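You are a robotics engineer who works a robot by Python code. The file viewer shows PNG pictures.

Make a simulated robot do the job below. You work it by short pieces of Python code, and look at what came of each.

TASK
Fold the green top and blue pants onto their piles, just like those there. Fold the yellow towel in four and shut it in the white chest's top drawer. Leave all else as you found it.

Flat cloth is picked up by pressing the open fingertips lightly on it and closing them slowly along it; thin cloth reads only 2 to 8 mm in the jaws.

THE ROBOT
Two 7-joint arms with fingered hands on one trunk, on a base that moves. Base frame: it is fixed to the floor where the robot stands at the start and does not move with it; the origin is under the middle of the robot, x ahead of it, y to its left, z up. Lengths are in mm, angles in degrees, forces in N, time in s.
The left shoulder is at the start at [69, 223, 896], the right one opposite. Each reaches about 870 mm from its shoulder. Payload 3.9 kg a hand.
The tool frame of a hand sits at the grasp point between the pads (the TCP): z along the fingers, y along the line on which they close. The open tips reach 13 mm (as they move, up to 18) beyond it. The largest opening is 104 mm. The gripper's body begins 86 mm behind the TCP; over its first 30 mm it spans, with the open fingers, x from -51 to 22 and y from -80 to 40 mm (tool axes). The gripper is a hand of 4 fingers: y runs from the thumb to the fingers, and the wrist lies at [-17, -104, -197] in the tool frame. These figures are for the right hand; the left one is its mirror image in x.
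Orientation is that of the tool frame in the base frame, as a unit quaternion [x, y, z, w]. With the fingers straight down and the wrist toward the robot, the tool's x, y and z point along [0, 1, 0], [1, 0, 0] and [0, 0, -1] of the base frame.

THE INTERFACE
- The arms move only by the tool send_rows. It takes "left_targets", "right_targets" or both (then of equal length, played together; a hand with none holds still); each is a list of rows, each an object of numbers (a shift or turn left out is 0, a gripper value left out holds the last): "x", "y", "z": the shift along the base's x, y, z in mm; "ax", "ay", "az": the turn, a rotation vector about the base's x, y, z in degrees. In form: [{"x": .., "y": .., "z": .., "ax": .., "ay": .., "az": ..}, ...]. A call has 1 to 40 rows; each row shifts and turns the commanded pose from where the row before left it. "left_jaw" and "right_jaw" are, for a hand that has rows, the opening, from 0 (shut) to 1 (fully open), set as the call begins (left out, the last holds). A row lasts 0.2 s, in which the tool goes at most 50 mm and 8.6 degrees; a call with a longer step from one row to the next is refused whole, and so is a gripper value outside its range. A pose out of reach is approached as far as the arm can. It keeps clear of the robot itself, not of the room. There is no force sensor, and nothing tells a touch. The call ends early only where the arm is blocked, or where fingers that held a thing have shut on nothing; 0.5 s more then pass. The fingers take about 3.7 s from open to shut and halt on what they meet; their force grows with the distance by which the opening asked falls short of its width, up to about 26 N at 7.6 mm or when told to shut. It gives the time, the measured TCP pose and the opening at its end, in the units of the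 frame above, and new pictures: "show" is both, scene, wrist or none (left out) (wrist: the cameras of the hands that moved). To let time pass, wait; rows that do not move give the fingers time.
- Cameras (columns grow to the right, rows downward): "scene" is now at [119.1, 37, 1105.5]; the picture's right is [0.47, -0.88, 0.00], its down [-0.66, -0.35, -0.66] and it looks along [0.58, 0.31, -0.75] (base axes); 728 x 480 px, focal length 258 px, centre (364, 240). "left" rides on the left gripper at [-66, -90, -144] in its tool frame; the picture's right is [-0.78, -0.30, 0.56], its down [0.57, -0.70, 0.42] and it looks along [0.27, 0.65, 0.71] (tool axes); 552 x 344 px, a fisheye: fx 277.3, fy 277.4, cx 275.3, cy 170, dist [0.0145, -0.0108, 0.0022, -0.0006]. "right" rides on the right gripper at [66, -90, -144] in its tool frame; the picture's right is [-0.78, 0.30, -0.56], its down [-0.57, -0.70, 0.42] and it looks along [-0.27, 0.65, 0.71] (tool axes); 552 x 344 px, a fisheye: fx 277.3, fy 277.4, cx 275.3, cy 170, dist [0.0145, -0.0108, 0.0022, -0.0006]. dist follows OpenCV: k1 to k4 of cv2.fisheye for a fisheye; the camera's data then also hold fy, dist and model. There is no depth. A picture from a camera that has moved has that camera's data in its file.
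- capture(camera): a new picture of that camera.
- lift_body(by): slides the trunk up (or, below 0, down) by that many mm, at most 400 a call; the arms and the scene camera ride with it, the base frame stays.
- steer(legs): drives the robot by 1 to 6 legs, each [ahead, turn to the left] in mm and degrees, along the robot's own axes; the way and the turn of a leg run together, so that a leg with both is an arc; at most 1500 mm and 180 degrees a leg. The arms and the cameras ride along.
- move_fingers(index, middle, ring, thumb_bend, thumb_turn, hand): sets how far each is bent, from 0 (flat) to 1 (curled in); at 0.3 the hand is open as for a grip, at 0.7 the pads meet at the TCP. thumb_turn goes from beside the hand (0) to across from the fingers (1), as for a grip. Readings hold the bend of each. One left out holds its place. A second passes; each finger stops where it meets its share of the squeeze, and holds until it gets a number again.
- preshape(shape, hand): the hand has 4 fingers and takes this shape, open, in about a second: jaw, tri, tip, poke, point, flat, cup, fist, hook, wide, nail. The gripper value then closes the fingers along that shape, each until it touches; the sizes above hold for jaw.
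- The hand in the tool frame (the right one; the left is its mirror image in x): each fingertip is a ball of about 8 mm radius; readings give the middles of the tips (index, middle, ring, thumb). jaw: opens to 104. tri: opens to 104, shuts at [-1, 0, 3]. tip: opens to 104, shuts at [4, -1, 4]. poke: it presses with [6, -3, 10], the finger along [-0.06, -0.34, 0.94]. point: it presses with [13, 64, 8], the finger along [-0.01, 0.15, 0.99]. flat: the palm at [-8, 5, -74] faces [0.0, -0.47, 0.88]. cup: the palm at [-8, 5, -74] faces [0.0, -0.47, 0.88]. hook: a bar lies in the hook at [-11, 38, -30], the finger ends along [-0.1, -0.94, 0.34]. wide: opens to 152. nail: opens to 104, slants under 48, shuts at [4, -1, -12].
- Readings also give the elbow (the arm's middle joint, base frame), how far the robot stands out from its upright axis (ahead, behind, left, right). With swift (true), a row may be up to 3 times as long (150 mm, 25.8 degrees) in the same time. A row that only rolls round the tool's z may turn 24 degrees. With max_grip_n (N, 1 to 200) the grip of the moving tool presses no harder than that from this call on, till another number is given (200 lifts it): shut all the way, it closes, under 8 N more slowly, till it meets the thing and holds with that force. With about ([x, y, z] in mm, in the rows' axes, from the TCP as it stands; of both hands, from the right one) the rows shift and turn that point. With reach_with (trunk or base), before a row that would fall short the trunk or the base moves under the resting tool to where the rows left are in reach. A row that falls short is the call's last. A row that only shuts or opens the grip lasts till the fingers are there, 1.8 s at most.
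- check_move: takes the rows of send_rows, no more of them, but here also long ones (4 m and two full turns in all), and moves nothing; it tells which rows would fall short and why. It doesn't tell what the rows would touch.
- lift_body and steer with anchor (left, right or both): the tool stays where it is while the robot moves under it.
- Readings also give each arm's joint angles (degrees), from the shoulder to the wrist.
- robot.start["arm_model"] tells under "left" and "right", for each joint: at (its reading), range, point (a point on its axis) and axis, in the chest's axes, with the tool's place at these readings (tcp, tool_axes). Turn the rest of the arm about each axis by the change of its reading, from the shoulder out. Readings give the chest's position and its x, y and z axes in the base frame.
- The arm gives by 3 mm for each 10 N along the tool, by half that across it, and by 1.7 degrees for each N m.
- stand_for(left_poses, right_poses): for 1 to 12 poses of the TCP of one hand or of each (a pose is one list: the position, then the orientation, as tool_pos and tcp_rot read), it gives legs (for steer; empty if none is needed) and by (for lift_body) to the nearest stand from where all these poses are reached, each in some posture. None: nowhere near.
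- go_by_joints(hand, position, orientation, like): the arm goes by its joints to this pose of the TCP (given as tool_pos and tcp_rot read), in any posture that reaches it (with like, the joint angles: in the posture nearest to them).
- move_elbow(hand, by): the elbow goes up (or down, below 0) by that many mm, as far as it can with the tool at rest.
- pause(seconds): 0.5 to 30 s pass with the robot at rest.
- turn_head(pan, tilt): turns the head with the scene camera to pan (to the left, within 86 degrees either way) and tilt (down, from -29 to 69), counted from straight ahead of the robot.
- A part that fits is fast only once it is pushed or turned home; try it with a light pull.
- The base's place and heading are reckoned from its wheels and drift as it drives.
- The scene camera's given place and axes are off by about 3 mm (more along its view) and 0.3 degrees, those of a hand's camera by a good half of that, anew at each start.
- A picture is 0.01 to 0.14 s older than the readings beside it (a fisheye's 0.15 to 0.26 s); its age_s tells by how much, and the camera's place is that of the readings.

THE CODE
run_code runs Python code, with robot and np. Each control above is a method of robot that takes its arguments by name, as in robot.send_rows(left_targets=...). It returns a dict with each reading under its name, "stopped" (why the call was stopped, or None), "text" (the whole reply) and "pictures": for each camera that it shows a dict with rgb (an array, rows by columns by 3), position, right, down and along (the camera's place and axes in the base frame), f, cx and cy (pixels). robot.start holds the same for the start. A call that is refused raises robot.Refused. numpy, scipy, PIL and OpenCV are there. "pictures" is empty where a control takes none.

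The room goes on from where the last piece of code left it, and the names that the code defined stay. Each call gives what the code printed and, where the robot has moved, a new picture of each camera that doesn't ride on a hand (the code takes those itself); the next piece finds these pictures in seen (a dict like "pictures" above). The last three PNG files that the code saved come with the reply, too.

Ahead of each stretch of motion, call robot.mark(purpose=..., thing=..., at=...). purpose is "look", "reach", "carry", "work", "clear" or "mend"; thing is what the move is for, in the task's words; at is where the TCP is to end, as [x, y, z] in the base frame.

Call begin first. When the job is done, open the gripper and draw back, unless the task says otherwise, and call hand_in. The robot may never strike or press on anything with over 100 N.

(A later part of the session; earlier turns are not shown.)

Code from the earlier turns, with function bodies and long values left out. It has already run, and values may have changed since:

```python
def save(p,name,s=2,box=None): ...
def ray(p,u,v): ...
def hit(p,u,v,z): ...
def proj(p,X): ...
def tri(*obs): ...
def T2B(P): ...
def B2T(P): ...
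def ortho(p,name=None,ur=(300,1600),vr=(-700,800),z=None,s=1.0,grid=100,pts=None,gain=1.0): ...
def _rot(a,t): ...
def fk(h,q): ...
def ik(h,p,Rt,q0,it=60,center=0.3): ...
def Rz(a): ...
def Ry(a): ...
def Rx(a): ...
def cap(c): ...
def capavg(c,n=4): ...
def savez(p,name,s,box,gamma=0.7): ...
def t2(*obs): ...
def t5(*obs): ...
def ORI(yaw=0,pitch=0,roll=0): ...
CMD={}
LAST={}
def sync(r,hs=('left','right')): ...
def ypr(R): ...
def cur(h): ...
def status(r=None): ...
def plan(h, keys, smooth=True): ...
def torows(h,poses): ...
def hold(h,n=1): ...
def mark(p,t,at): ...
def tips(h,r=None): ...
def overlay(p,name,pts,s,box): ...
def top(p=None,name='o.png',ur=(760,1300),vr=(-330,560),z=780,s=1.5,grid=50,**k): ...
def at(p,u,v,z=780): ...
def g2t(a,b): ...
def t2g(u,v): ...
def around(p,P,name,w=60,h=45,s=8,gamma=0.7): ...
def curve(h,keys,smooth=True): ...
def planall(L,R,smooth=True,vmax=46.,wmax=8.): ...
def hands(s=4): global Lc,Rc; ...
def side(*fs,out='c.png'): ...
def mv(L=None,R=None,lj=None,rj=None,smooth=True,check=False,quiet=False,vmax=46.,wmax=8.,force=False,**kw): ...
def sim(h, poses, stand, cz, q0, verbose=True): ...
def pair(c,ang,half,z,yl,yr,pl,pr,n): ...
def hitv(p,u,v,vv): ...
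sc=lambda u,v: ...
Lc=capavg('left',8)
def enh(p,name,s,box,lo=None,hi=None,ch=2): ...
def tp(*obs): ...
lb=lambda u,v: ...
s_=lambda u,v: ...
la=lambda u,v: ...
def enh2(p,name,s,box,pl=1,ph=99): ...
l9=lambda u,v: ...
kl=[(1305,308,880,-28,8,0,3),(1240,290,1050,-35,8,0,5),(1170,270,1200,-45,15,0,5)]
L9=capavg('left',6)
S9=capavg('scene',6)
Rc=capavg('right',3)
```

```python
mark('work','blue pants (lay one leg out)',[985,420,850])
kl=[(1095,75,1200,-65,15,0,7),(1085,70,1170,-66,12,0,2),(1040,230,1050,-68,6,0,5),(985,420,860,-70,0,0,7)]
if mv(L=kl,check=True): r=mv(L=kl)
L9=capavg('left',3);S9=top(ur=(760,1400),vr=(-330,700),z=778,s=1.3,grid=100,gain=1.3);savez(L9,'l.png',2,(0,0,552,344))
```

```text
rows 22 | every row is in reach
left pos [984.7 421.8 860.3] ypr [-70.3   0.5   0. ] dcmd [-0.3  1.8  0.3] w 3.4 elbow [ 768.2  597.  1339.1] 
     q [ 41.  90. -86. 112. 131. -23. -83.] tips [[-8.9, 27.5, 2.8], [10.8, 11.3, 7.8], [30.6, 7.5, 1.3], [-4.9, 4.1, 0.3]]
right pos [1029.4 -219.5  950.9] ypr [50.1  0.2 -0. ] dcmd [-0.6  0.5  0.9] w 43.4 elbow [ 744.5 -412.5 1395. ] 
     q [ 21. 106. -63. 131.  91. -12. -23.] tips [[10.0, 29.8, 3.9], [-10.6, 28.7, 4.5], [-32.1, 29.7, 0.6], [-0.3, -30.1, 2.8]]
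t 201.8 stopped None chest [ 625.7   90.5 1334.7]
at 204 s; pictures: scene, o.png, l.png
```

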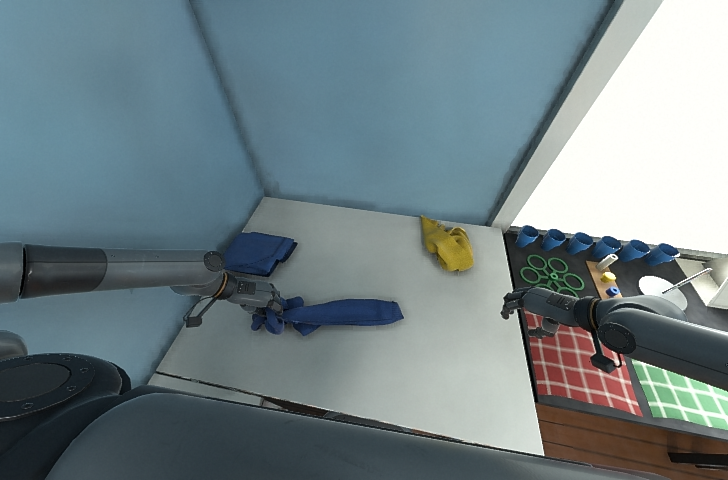

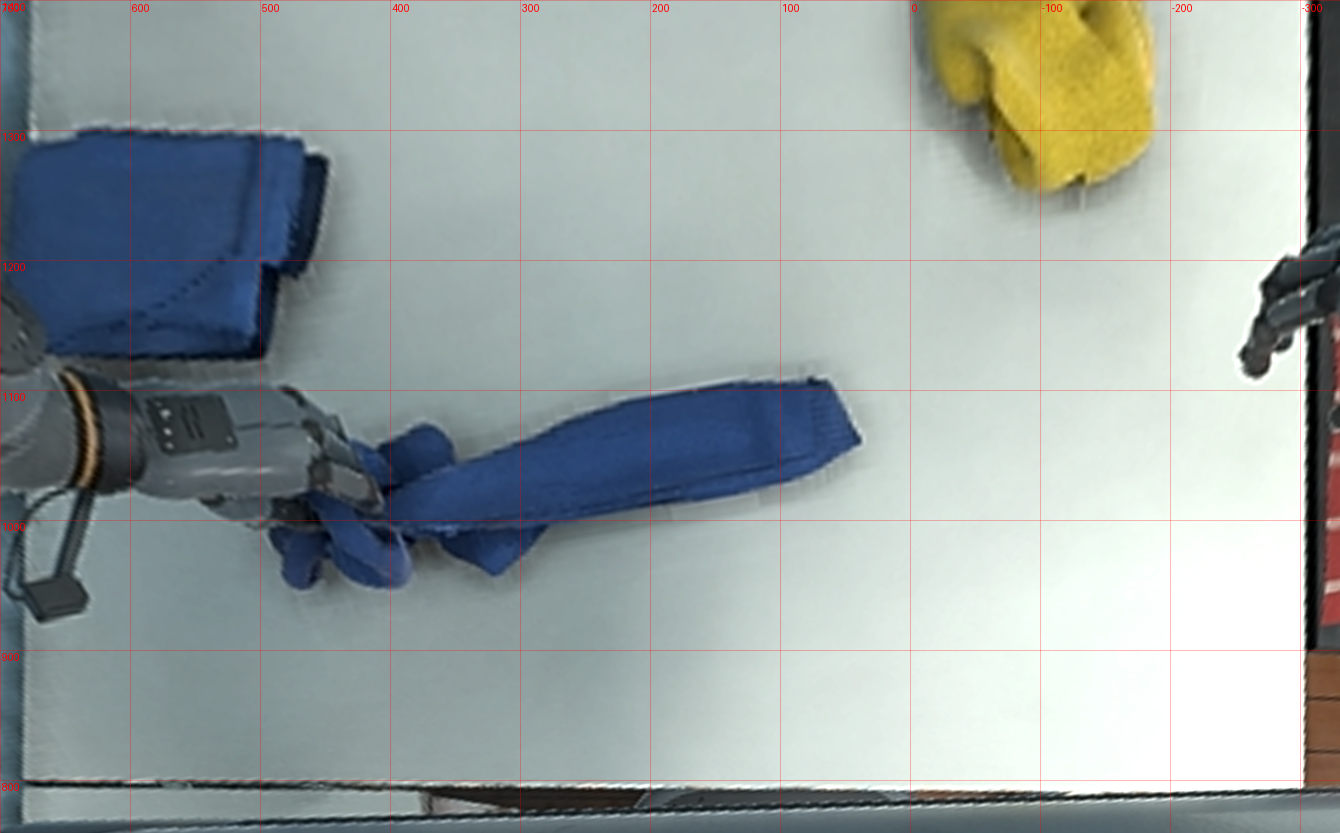

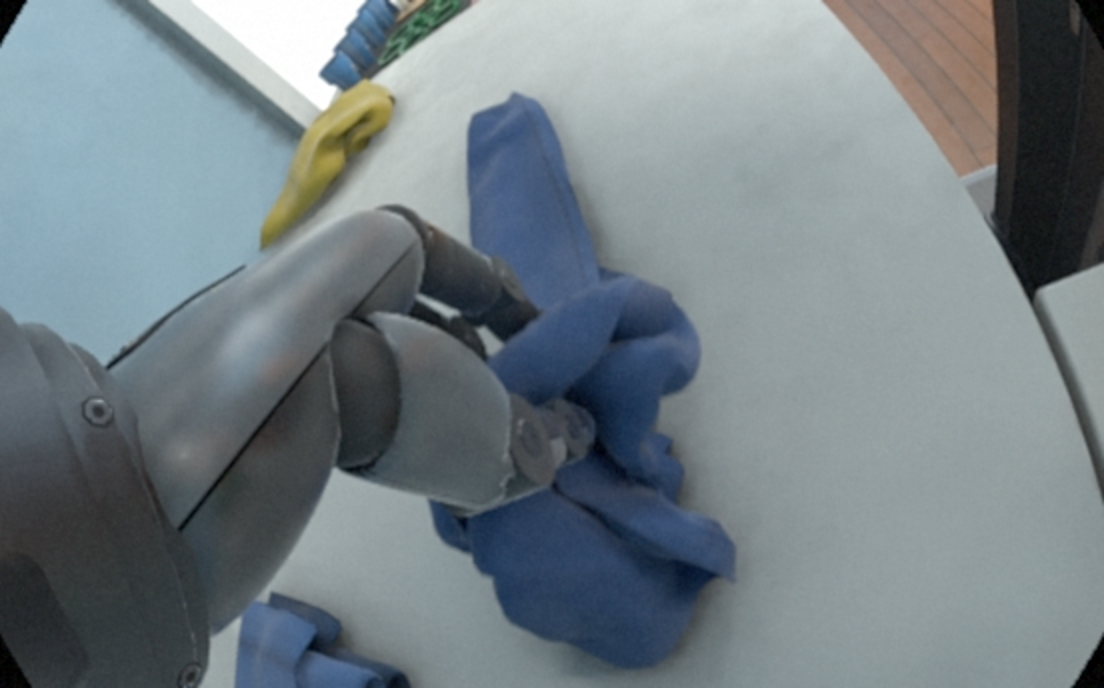

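```python
def predict(h,poses,q0,stand=None,cz=None,center=0.0,W=None):
    ch=np.array(LAST['chest position']);Rb=np.array(LAST['chest axes']).T
    if cz is not None: ch=ch.copy();ch[2]=cz
    q=np.array(q0,float);out=[]
    for p,R in poses:
        q,e,a,P=ik(h,Rb.T@(p-ch),Rb.T@R,q,14,center=center);out.append((q.copy(),e,B2T(P@Rb.T+ch)))
    return out
keep=CMD['left'];CMD['left']=(T2B([1170,270,1200]),ORI(-45,15,0))
PS,n=planall(kl,None);CMD['left']=keep
for c in (0,0.05,0.3):
    o=predict('left',PS['left'],[72,96,-71,130,92,-28,8],center=c);print(c,np.round(o[-1][0]),o[-1][2][3])
def pre(L=None,R=None,every=4,cz=None,q0=None):
    PS,n=planall(L,R)
    for h in PS:
        o=predict(h,PS[h],q0 if q0 is not None else LAST[h+'_joint angles'],cz=cz,center=0.05)
        for i in list(range(0,n,every))+[n-1]:print(h,i,B2T(PS[h][i][0]),'q',np.round(o[i][0]),'e',round(o[i][1]),'elbow',np.round(o[i][2][3]))
pre(R=[(1070,20,870,95,0,0,7),(1079,75,810,105,2,0,3),(1079,75,791,105,2,0,3)])
```

```text
0 [ 41.  90. -86. 113. 128. -23. -81.] [ 768.1  597.6 1338.5]
0.05 [ 39.  90. -83. 113. 127. -23. -80.] [ 764.5  598.4 1335.9]
0.3 [ 28.  90. -72. 114. 121. -25. -76.] [ 750.4  600.9 1324.8]
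right 0 [1036.6 -180.6  944.2] q [ 23.  99. -62. 130.  87. -18. -23.] e 0 elbow [ 760. -414. 1366.]
right 4 [1059.4  -43.9  904.2] q [ 33.  70. -66. 119.  83. -37. -37.] e 0 elbow [ 840. -376. 1253.]
right 8 [1075.3   52.6  841.7] q [ 41.  46. -71.  98.  88. -46. -55.] e 0 elbow [ 903. -291. 1187.]
right 12 [1079.    75.   793.4] q [ 40.  36. -72.  84.  92. -47. -67.] e 0 elbow [ 910. -249. 1159.]
right 13 [1079.   75.  791.] q [ 40.  36. -72.  84.  92. -47. -67.] e 0 elbow [ 910. -247. 1158.]
at 204 s; pictures: none, as the robot has not moved
```

```python
mark('reach','blue pants (free cuff)',[1079,75,791])
kl=[(985,425,835,-70,0,0,2),(985,428,835,-70,0,0,6),(975,440,900,-68,0,0,3),(950,440,960,-60,0,0,3)]
kr=[(1070,20,870,95,0,0,8),(1079,74,810,105,2,0,3),(1079,74,792,105,2,0,3)]
r=mv(L=kl,R=kr,lj=0.7,rj=0.5)
hands();S9=top(ur=(760,1400),vr=(-330,700),z=778,s=1.3,grid=100,gain=1.3);savez(Lc,'l.png',2,(0,0,552,344))
```

```text
left pos [948.8 441.  961. ] ypr [-60.4   0.    0.3] dcmd [-1.2  1.   1. ] w 73.4 elbow [ 694.8  590.3 1429. ] 
     q [ 40. 113. -80. 131. 135. -22. -76.] tips [[-11.4, 43.4, 4.6], [11.5, 44.3, 3.7], [32.8, 43.7, -0.4], [-0.3, -44.9, 2.5]]
right pos [1077.6   74.5  793.8] ypr [105.    2.2  -0.2] dcmd [-1.4  0.5  1.8] w 50.9 elbow [ 913.4 -250.4 1163. ] 
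     q [ 41.  37. -73.  85.  93. -45. -67.] tips [[10.4, 33.5, 3.4], [-10.2, 33.5, 3.6], [-31.7, 34.2, 0.3], [0.0, -35.1, 3.5]]
t 207.5 stopped None chest [ 625.    89.7 1334.5]
at 207 s; pictures: scene, h.png, o.png, l.png
```

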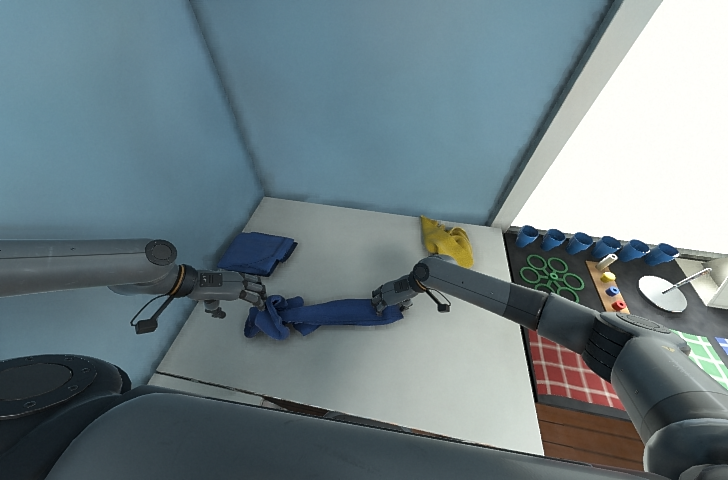

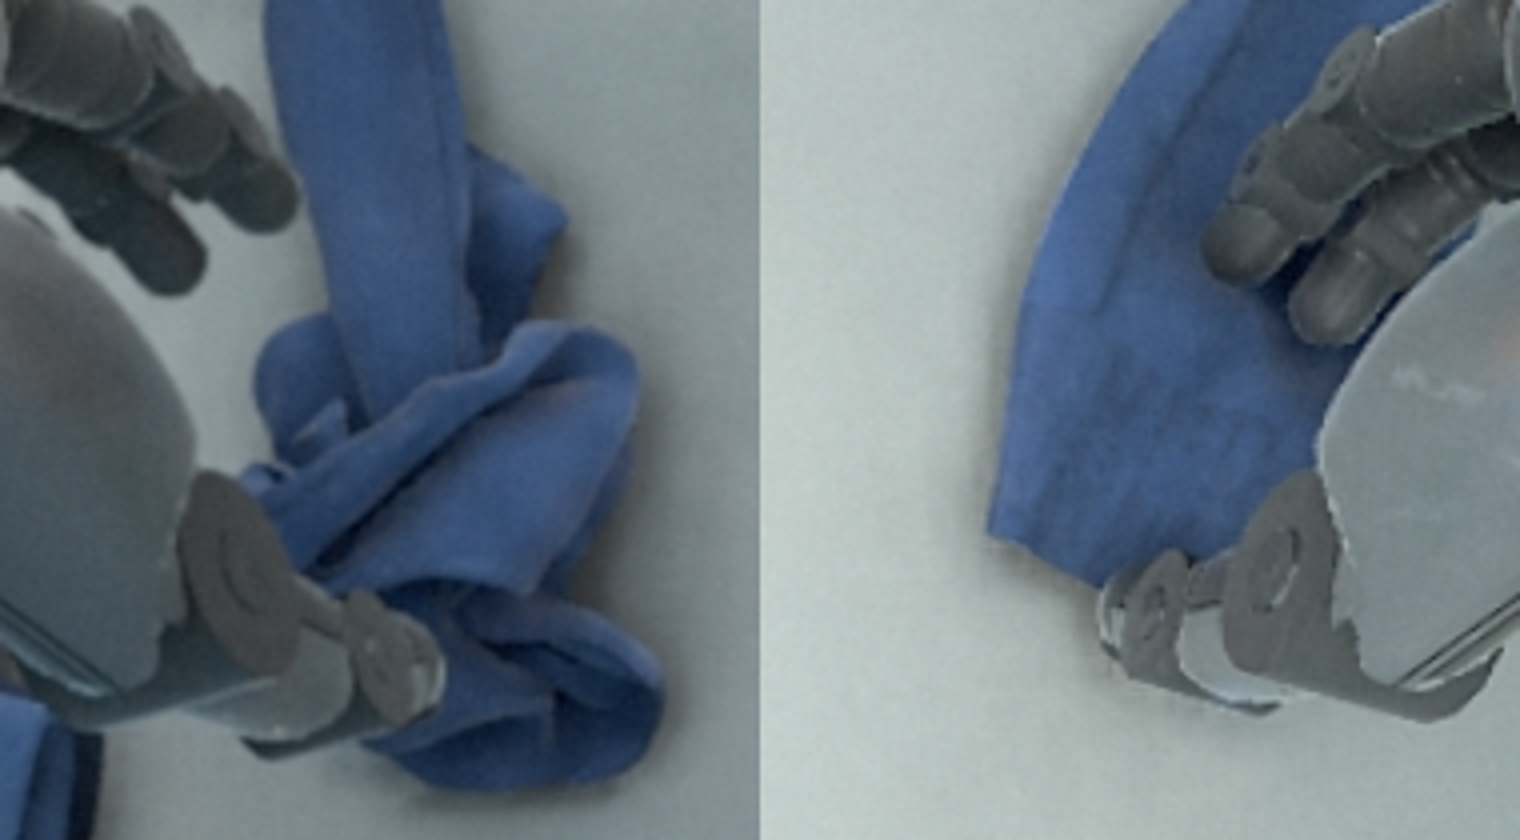

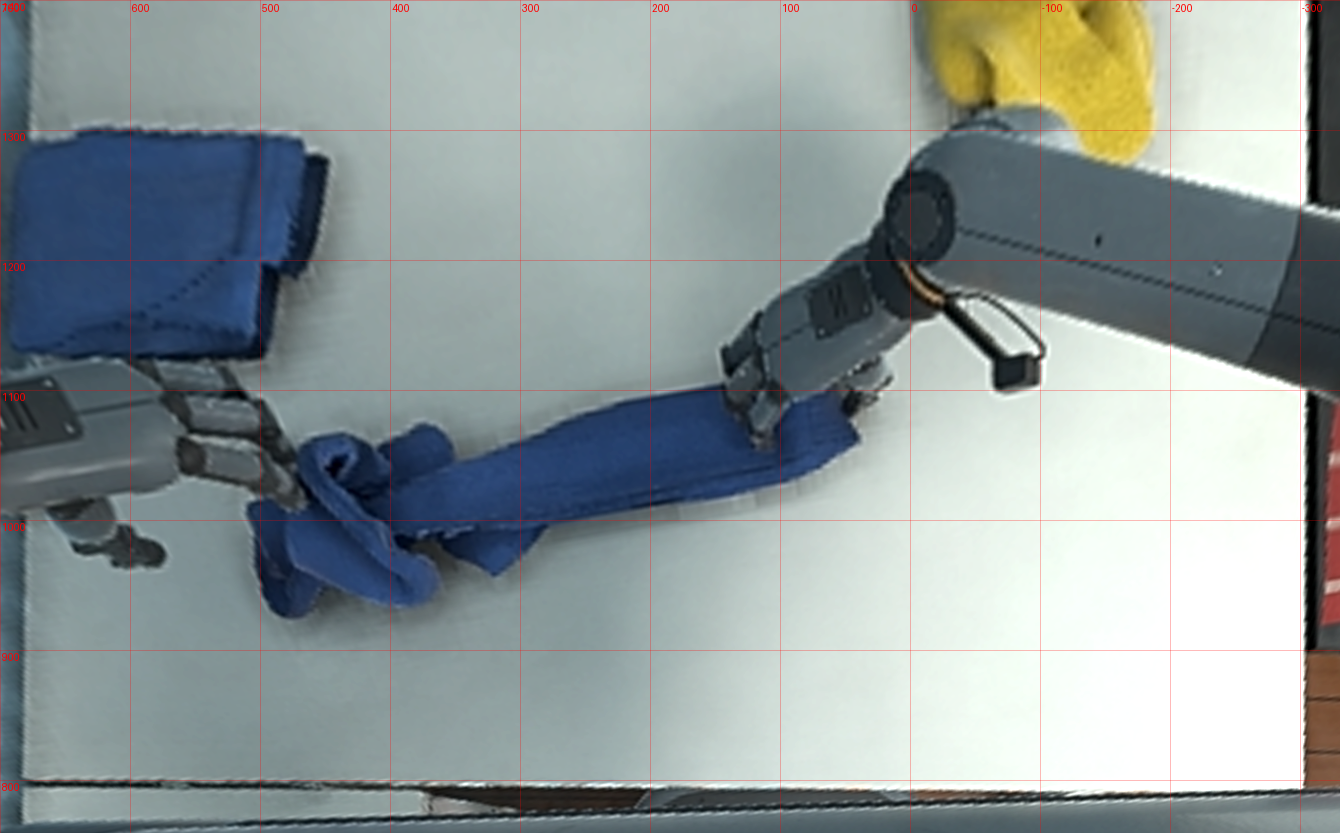

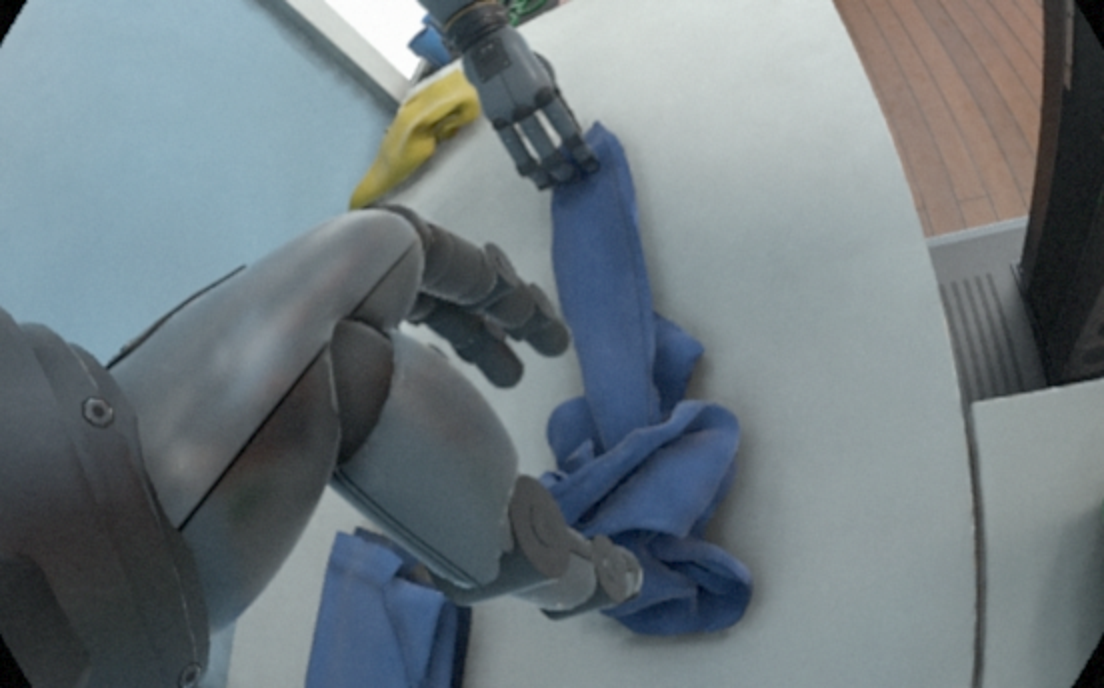

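```python
mark('work','blue pants (pinch the cuff)',[1079,74,790.5])
r=mv(R=[(1079,74,790.5,105,2,0,1)],quiet=True)
r=mv(R=hold('right',8),rj=0)
hands()
kr=[(1080,85,840,100,5,0,3),(1100,200,1080,75,25,0,6),(1130,290,1330,58,45,0,6),(1140,320,1500,52,55,0,5)]
kl=[(880,470,980,-50,0,0,5)]
pre(L=kl,R=kr)
```

```text
left pos [949.1 441.6 960.6] ypr [-59.9   0.1   0.2] dcmd [-0.9  1.6  0.6] w 73.4 elbow [ 694.7  590.  1429. ] 
     q [ 40. 113. -80. 131. 134. -22. -75.] tips [[-11.4, 43.4, 4.6], [11.5, 44.3, 3.7], [32.8, 43.7, -0.4], [-0.3, -44.9, 2.5]]
right pos [1078.1   76.2  794.3] ypr [105.    2.3  -0.3] dcmd [-0.9  2.2  3.8] w 0.0 elbow [ 913.4 -250.4 1163.1] 
     q [ 41.  37. -73.  85.  93. -45. -67.] tips [[7.2, 2.0, 3.9], [-10.5, 1.8, 4.7], [-28.5, 0.6, 0.4], [-1.2, -11.7, 3.8]]
t 212.3 stopped None chest [ 624.8   90.2 1334.5]
left 0 [936.5 445.8 963.9] q [ 40. 116. -82. 133. 137. -21. -77.] e 0 elbow [ 685.  587. 1438.]
left 4 [882.3 469.  979.4] q [ 47. 128. -94. 137. 150. -20. -90.] e 0 elbow [ 639.  566. 1470.]
left 8 [880. 470. 980.] q [ 52. 129. -99. 138. 146. -21. -88.] e 0 elbow [ 630.  565. 1468.]
left 12 [880. 470. 980.] q [  55.  129. -102.  138.  143.  -21.  -86.] e 0 elbow [ 626.  565. 1465.]
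left 16 [880. 470. 980.] q [  57.  129. -105.  138.  141.  -21.  -84.] e 0 elbow [ 622.  565. 1462.]
left 20 [880. 470. 980.] q [  59.  130. -107.  138.  140.  -22.  -83.] e 0 elbow [ 619.  565. 1461.]
left 20 [880. 470. 980.] q [  59.  130. -107.  138.  140.  -22.  -83.] e 0 elbow [ 619.  565. 1461.]
right 0 [1079.1   75.5  801.8] q [ 41.  38. -73.  86.  93. -45. -65.] e 0 elbow [ 912. -254. 1166.]
right 4 [1083.4  109.3  897.6] q [ 42.  46. -68. 103.  88. -40. -45.] e 0 elbow [ 908. -289. 1192.]
right 8 [1097.6  189.3 1055.5] q [ 42.  47. -61. 120.  61. -33.  -2.] e 0 elbow [ 909. -293. 1198.]
right 12 [1117.4  255.4 1218.7] q [ 43.  32. -49. 124.  34. -43.  25.] e 0 elbow [ 928. -230. 1169.]
right 16 [1133.1  299.2 1371.3] q [ 55.  19. -43. 118.  21. -53.  37.] e 0 elbow [ 971. -150. 1200.]
right 20 [1140.  320. 1500.] q [ 71.  13. -36. 110.  19. -58.  42.] e 0 elbow [1000.  -98. 1268.]
right 20 [1140.  320. 1500.] q [ 71.  13. -36. 110.  19. -58.  42.] e 0 elbow [1000.  -98. 1268.]
at 212 s; pictures: scene, h.png
```

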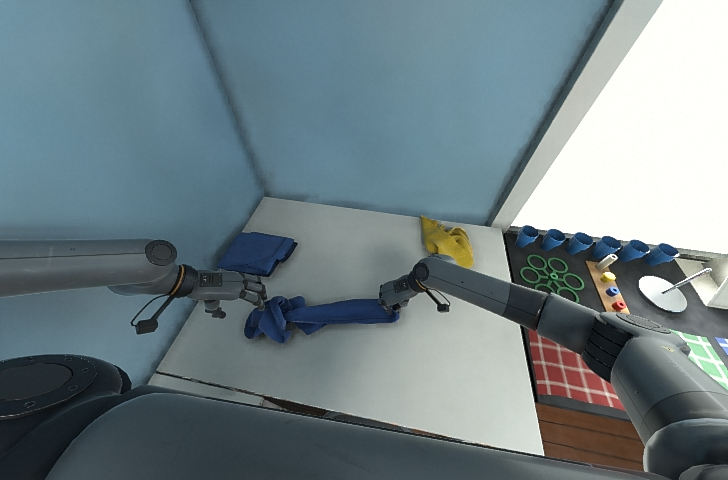

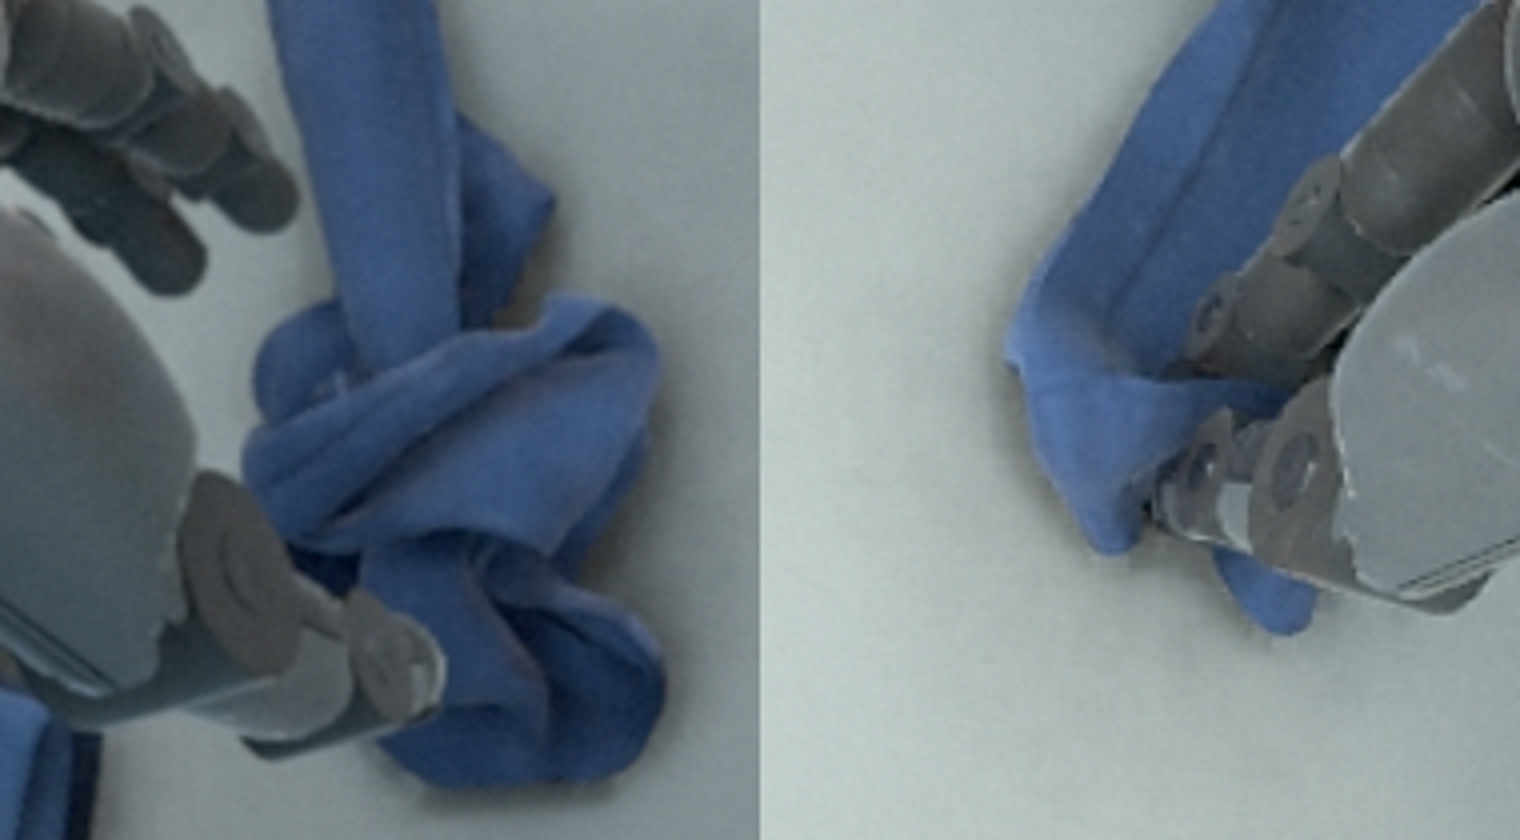

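```python
mark('mend','blue pants (left elbow back down)',[950,440,960])
r=robot.move_elbow(hand='left',by=-270);sync(r,['left'])
kr=[(1080,85,840,100,5,0,3),(1100,160,1080,75,25,0,7),(1130,220,1330,58,45,0,8),(1140,240,1500,52,55,0,7)]
mark('work','blue pants (lift by one cuff)',kr[-1])
if mv(R=kr,check=True): r=mv(R=kr)
S9=capavg('scene',3);Lc=capavg('left',3);savez(S9,'s.png',3,(200,20,520,400));savez(Lc,'l.png',2,(0,0,552,344))
```

```text
rows 25 | every row is in reach
left pos [949.4 441.6 960.2] ypr [-59.8   0.2   0.1] dcmd [ 0.5 -0.2 -0.3] w 73.4 elbow [ 686.6  591.5 1423.2] 
     q [  77.  114. -119.  131.  128.  -23.  -73.] tips [[-11.4, 43.4, 4.6], [11.5, 44.3, 3.7], [32.8, 43.7, -0.4], [-0.3, -44.9, 2.5]]
right pos [1138.9  240.6 1500.5] ypr [52.2 55.1 -0.1] dcmd [-1.1  0.6  0.5] w 0.0 elbow [ 996.7 -174.3 1264. ] 
     q [ 66.  26. -32. 121.  29. -58.  42.] tips [[7.2, 2.0, 3.9], [-10.4, 2.9, 5.0], [-28.5, 0.6, 0.4], [-1.6, -12.0, 3.5]]
t 220.0 stopped None chest [ 625.7   90.2 1333.5]
at 222 s; pictures: scene, s.png, l.png
```

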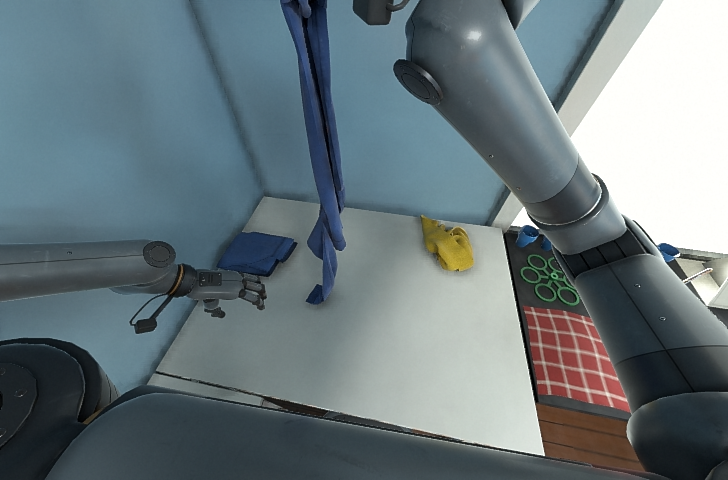

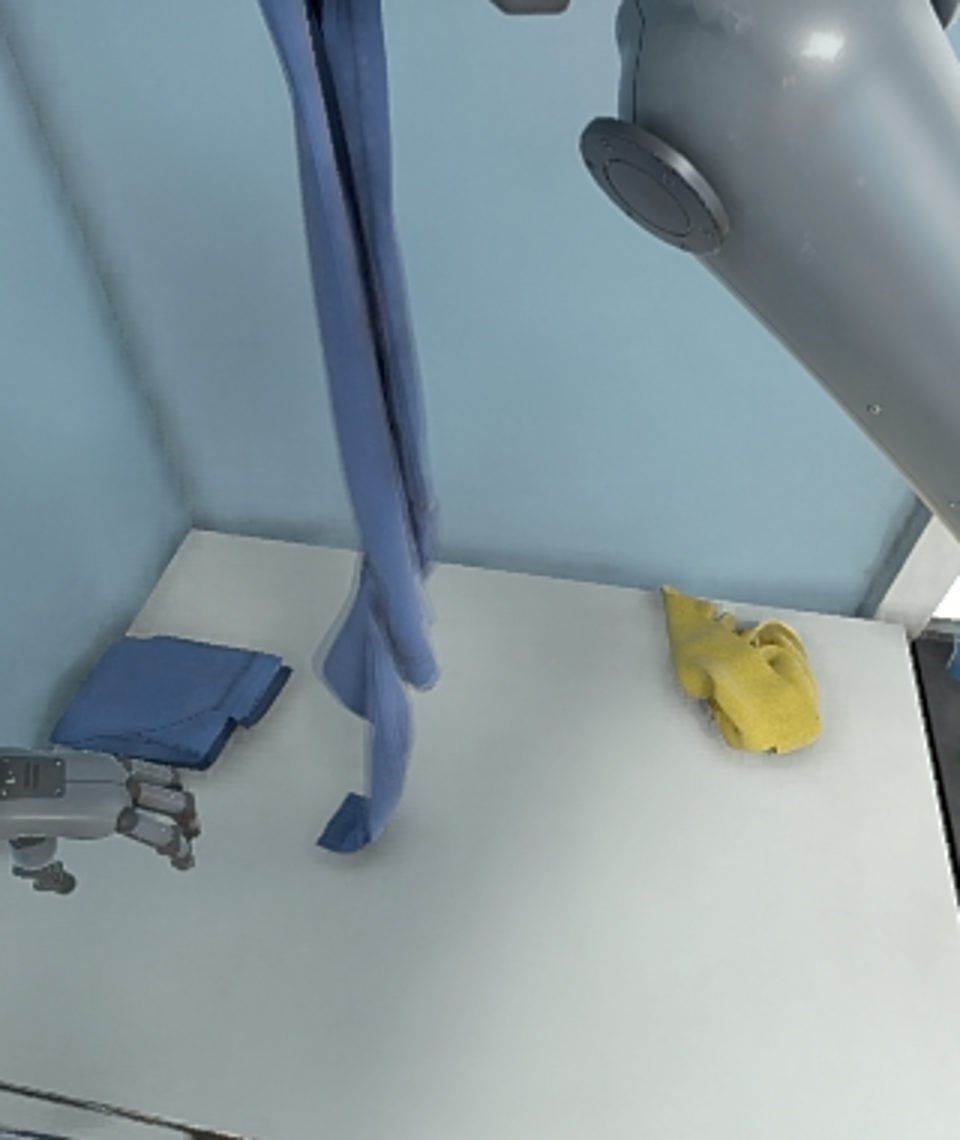

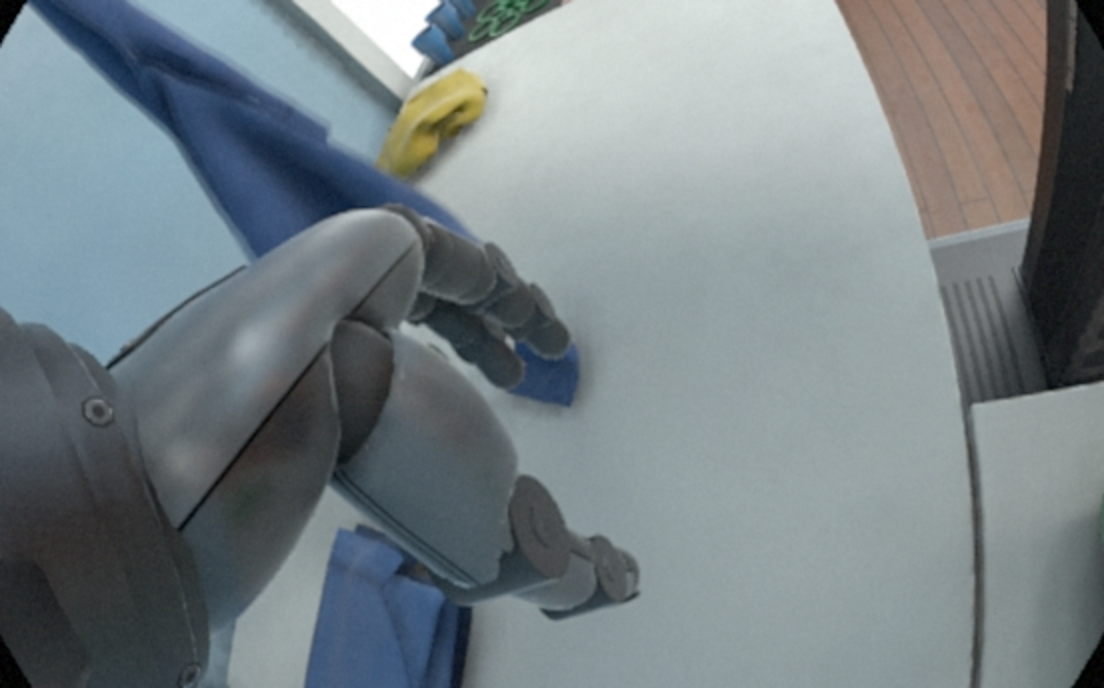

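```python
kr=[(1135,120,1455,52,55,0,4),(1130,-40,1330,52,52,0,6)]
mark('work','blue pants (lay the second cuff out)',kr[-1])
if mv(R=kr,check=True): r=mv(R=kr)
r=robot.pause(seconds=0.5)
S9=capavg('scene',3);Lc=capavg('left',3);savez(S9,'s.png',4,(250,60,520,340));savez(Lc,'l.png',2,(0,0,552,344));top(S9,ur=(900,1300),vr=(-100,450),z=778,s=2,gain=1.4)
```

```text
rows 10 | every row is in reach
left pos [949.7 441.6 960.2] ypr [-59.8   0.2   0.1] dcmd [ 0.8 -0.2 -0.3] w 73.4 elbow [ 685.7  590.9 1421.9] 
     q [  77.  114. -119.  131.  128.  -23.  -72.] tips [[-11.4, 43.4, 4.6], [11.5, 44.3, 3.7], [32.8, 43.7, -0.4], [-0.3, -44.9, 2.5]]
right pos [1129.   -39.5 1330.2] ypr [52.2 52.2 -0. ] dcmd [-1.   0.5  0.2] w 0.0 elbow [ 758.7 -354.6 1156.1] 
     q [  4.  50.  14. 142.  84. -42.  -6.] tips [[7.2, 2.0, 3.9], [-10.4, 2.9, 5.0], [-28.5, 0.6, 0.4], [-1.6, -12.0, 3.5]]
t 224.7 stopped None chest [ 625.9   90.2 1332.5]
at 227 s; pictures: scene, s.png, l.png, o.png
```

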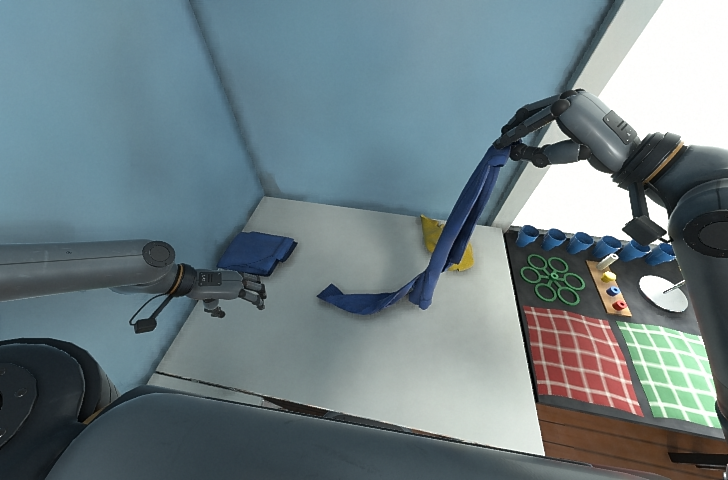

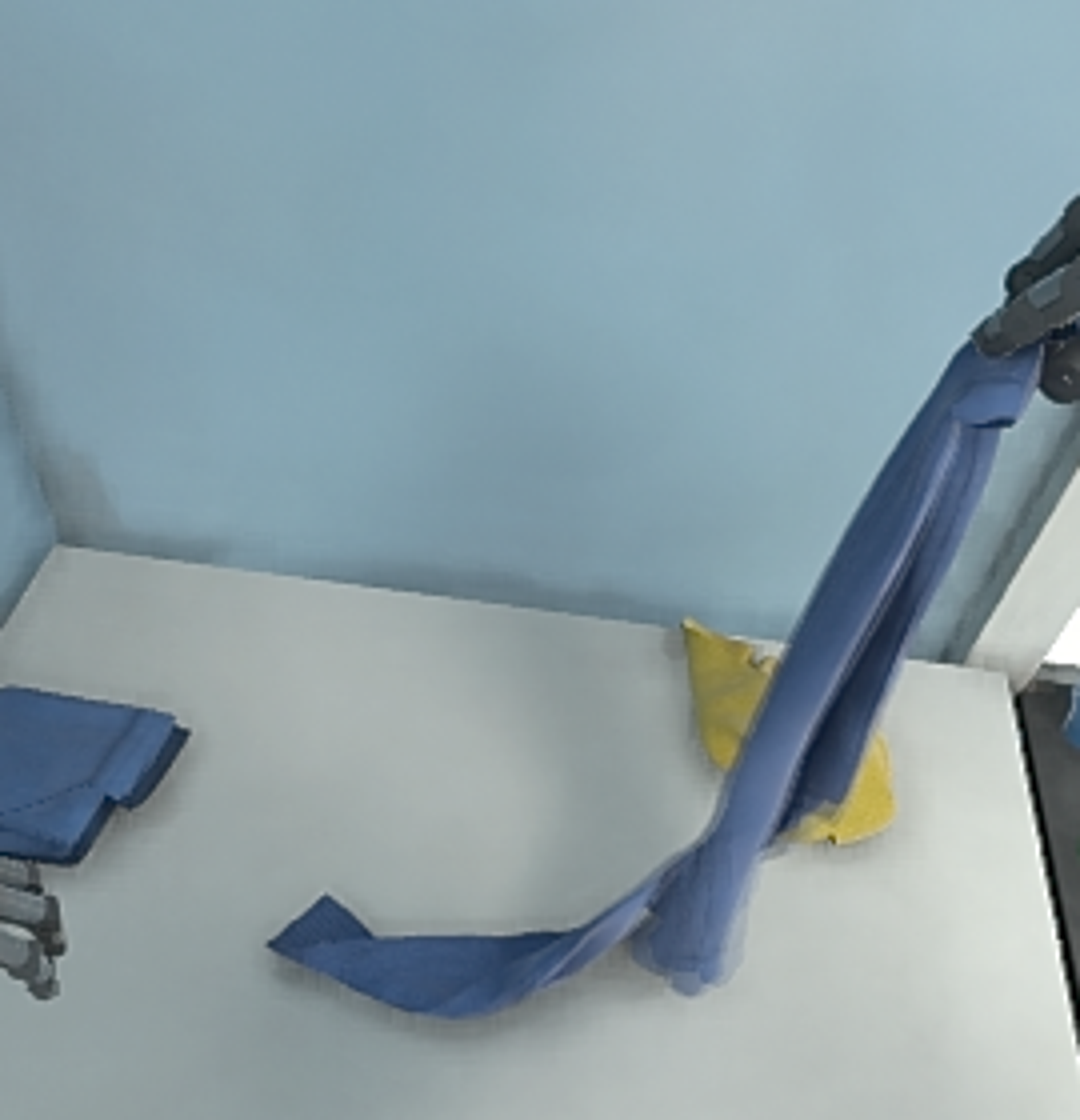

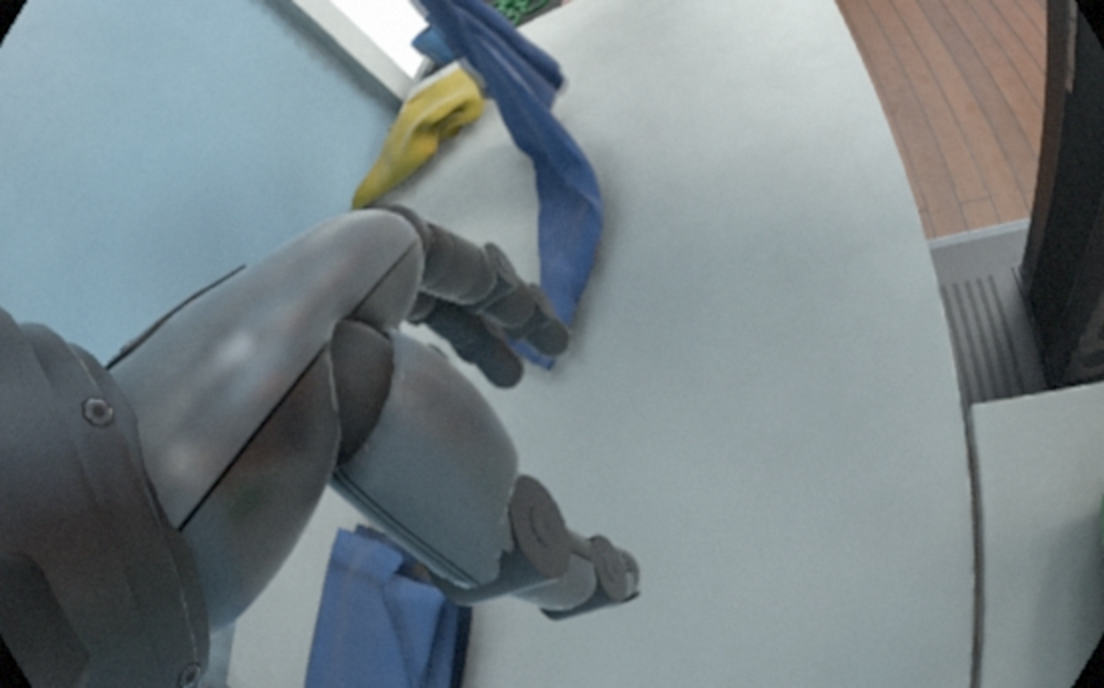

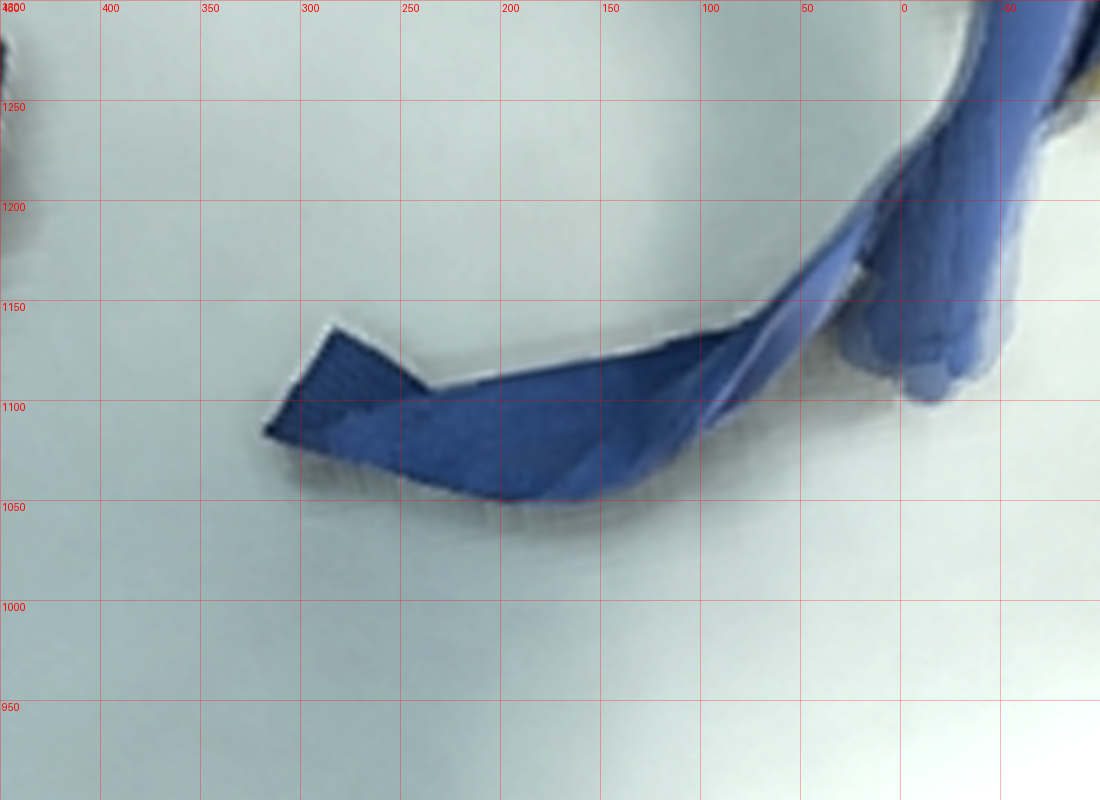

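```python
kl=[(1085,305,860,-108,2,0,7),(1101,279,812,-115,2,0,3),(1101,279,790,-115,2,0,3)]
kl2=kl+[(1100,270,850,-110,5,0,3),(1110,250,1100,-75,30,0,7),(1140,230,1400,-52,52,0,8)]
pre(L=kl2);mv(L=kl2,check=True)
```

```text
left 0 [971.7 420.7 949.8] q [  77.  106. -117.  127.  132.  -25.  -78.] e 0 elbow [ 729.  594. 1413.]
left 4 [1055.3  339.9  896.4] q [  68.   74. -102.  103.  137.  -40.  -93.] e 0 elbow [ 866.  556. 1343.]
left 8 [1095.8  287.9  834.3] q [  61.   53.  -93.   80.  131.  -52. -102.] e 0 elbow [ 920.  494. 1265.]
left 12 [1101.   279.   791.3] q [  55.   44.  -87.   68.  127.  -56. -106.] e 0 elbow [ 922.  467. 1223.]
left 16 [1100.   269.1  858.1] q [ 56.  55. -83.  83. 128. -55. -96.] e 0 elbow [ 906.  506. 1256.]
left 20 [1104.5  257.7  993. ] q [ 52.  74. -69. 103. 142. -47. -84.] e 0 elbow [ 845.  566. 1309.]
left 24 [1112.7  247.  1142.1] q [ 42.  92. -48. 119. 160. -34. -78.] e 0 elbow [ 774.  595. 1361.]
left 28 [1126.4  237.  1288.1] q [ 18.  98.  -6. 128. 162. -22. -60.] e 0 elbow [ 728.  600. 1383.]
left 31 [1140.  230. 1400.] q [ 19. 103.   5. 129. 154. -13. -39.] e 0 elbow [ 721.  595. 1410.]
rows 32 | every row is in reach
at 231 s; pictures: scene
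```

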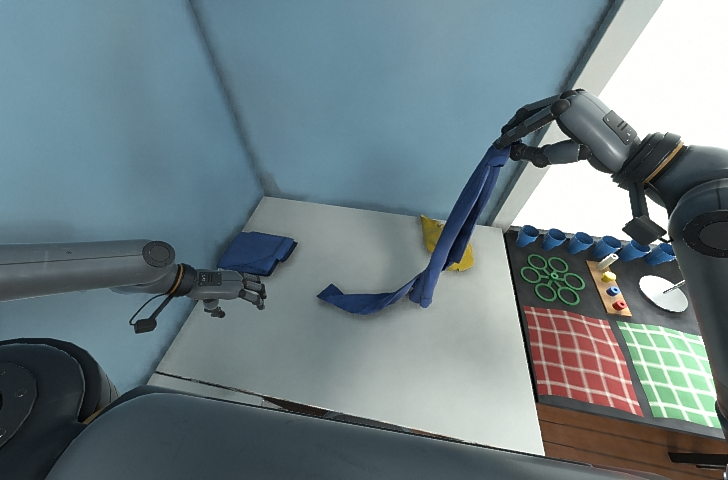

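```python
mark('reach','blue pants (second cuff)',[1101,279,790])
r=mv(L=[(1085,305,860,-108,2,0,7),(1101,279,815,-115,2,0,3)],lj=0.5,quiet=True)
r=robot.move_elbow(hand='left',by=-140);sync(r,['left']);status(r);print([k for k in r if 'elbow' in k], r['stopped'])
Lc=capavg('left',3);enh2(Lc,'a.png',5,(200,60,420,320))
```

```text
left pos [1101.7  279.3  815.4] ypr [-115.4    1.8   -0.1] dcmd [0. 0. 0.] w 52.0 elbow [ 842.3  456.1 1126. ] 
     q [ 27.  34. -38.  75.  84. -82. -95.] tips [[-10.1, 33.8, 3.7], [11.1, 34.1, 4.0], [31.8, 33.8, -0.1], [-0.2, -34.6, 2.4]]
right pos [1128.5  -39.8 1330.2] ypr [52.2 52.1 -0. ] dcmd [-1.5  0.2  0.2] w 0.0 elbow [ 758.9 -355.7 1156.1] 
     q [  4.  50.  14. 142.  84. -42.  -6.] tips [[7.2, 2.0, 3.9], [-10.4, 2.9, 5.0], [-28.5, 0.6, 0.4], [-1.6, -12.0, 3.5]]
t 235.7 stopped None chest [ 625.6   89.8 1332.4]
['left_elbow', 'right_elbow'] None
at 236 s; pictures: scene, a.png
```

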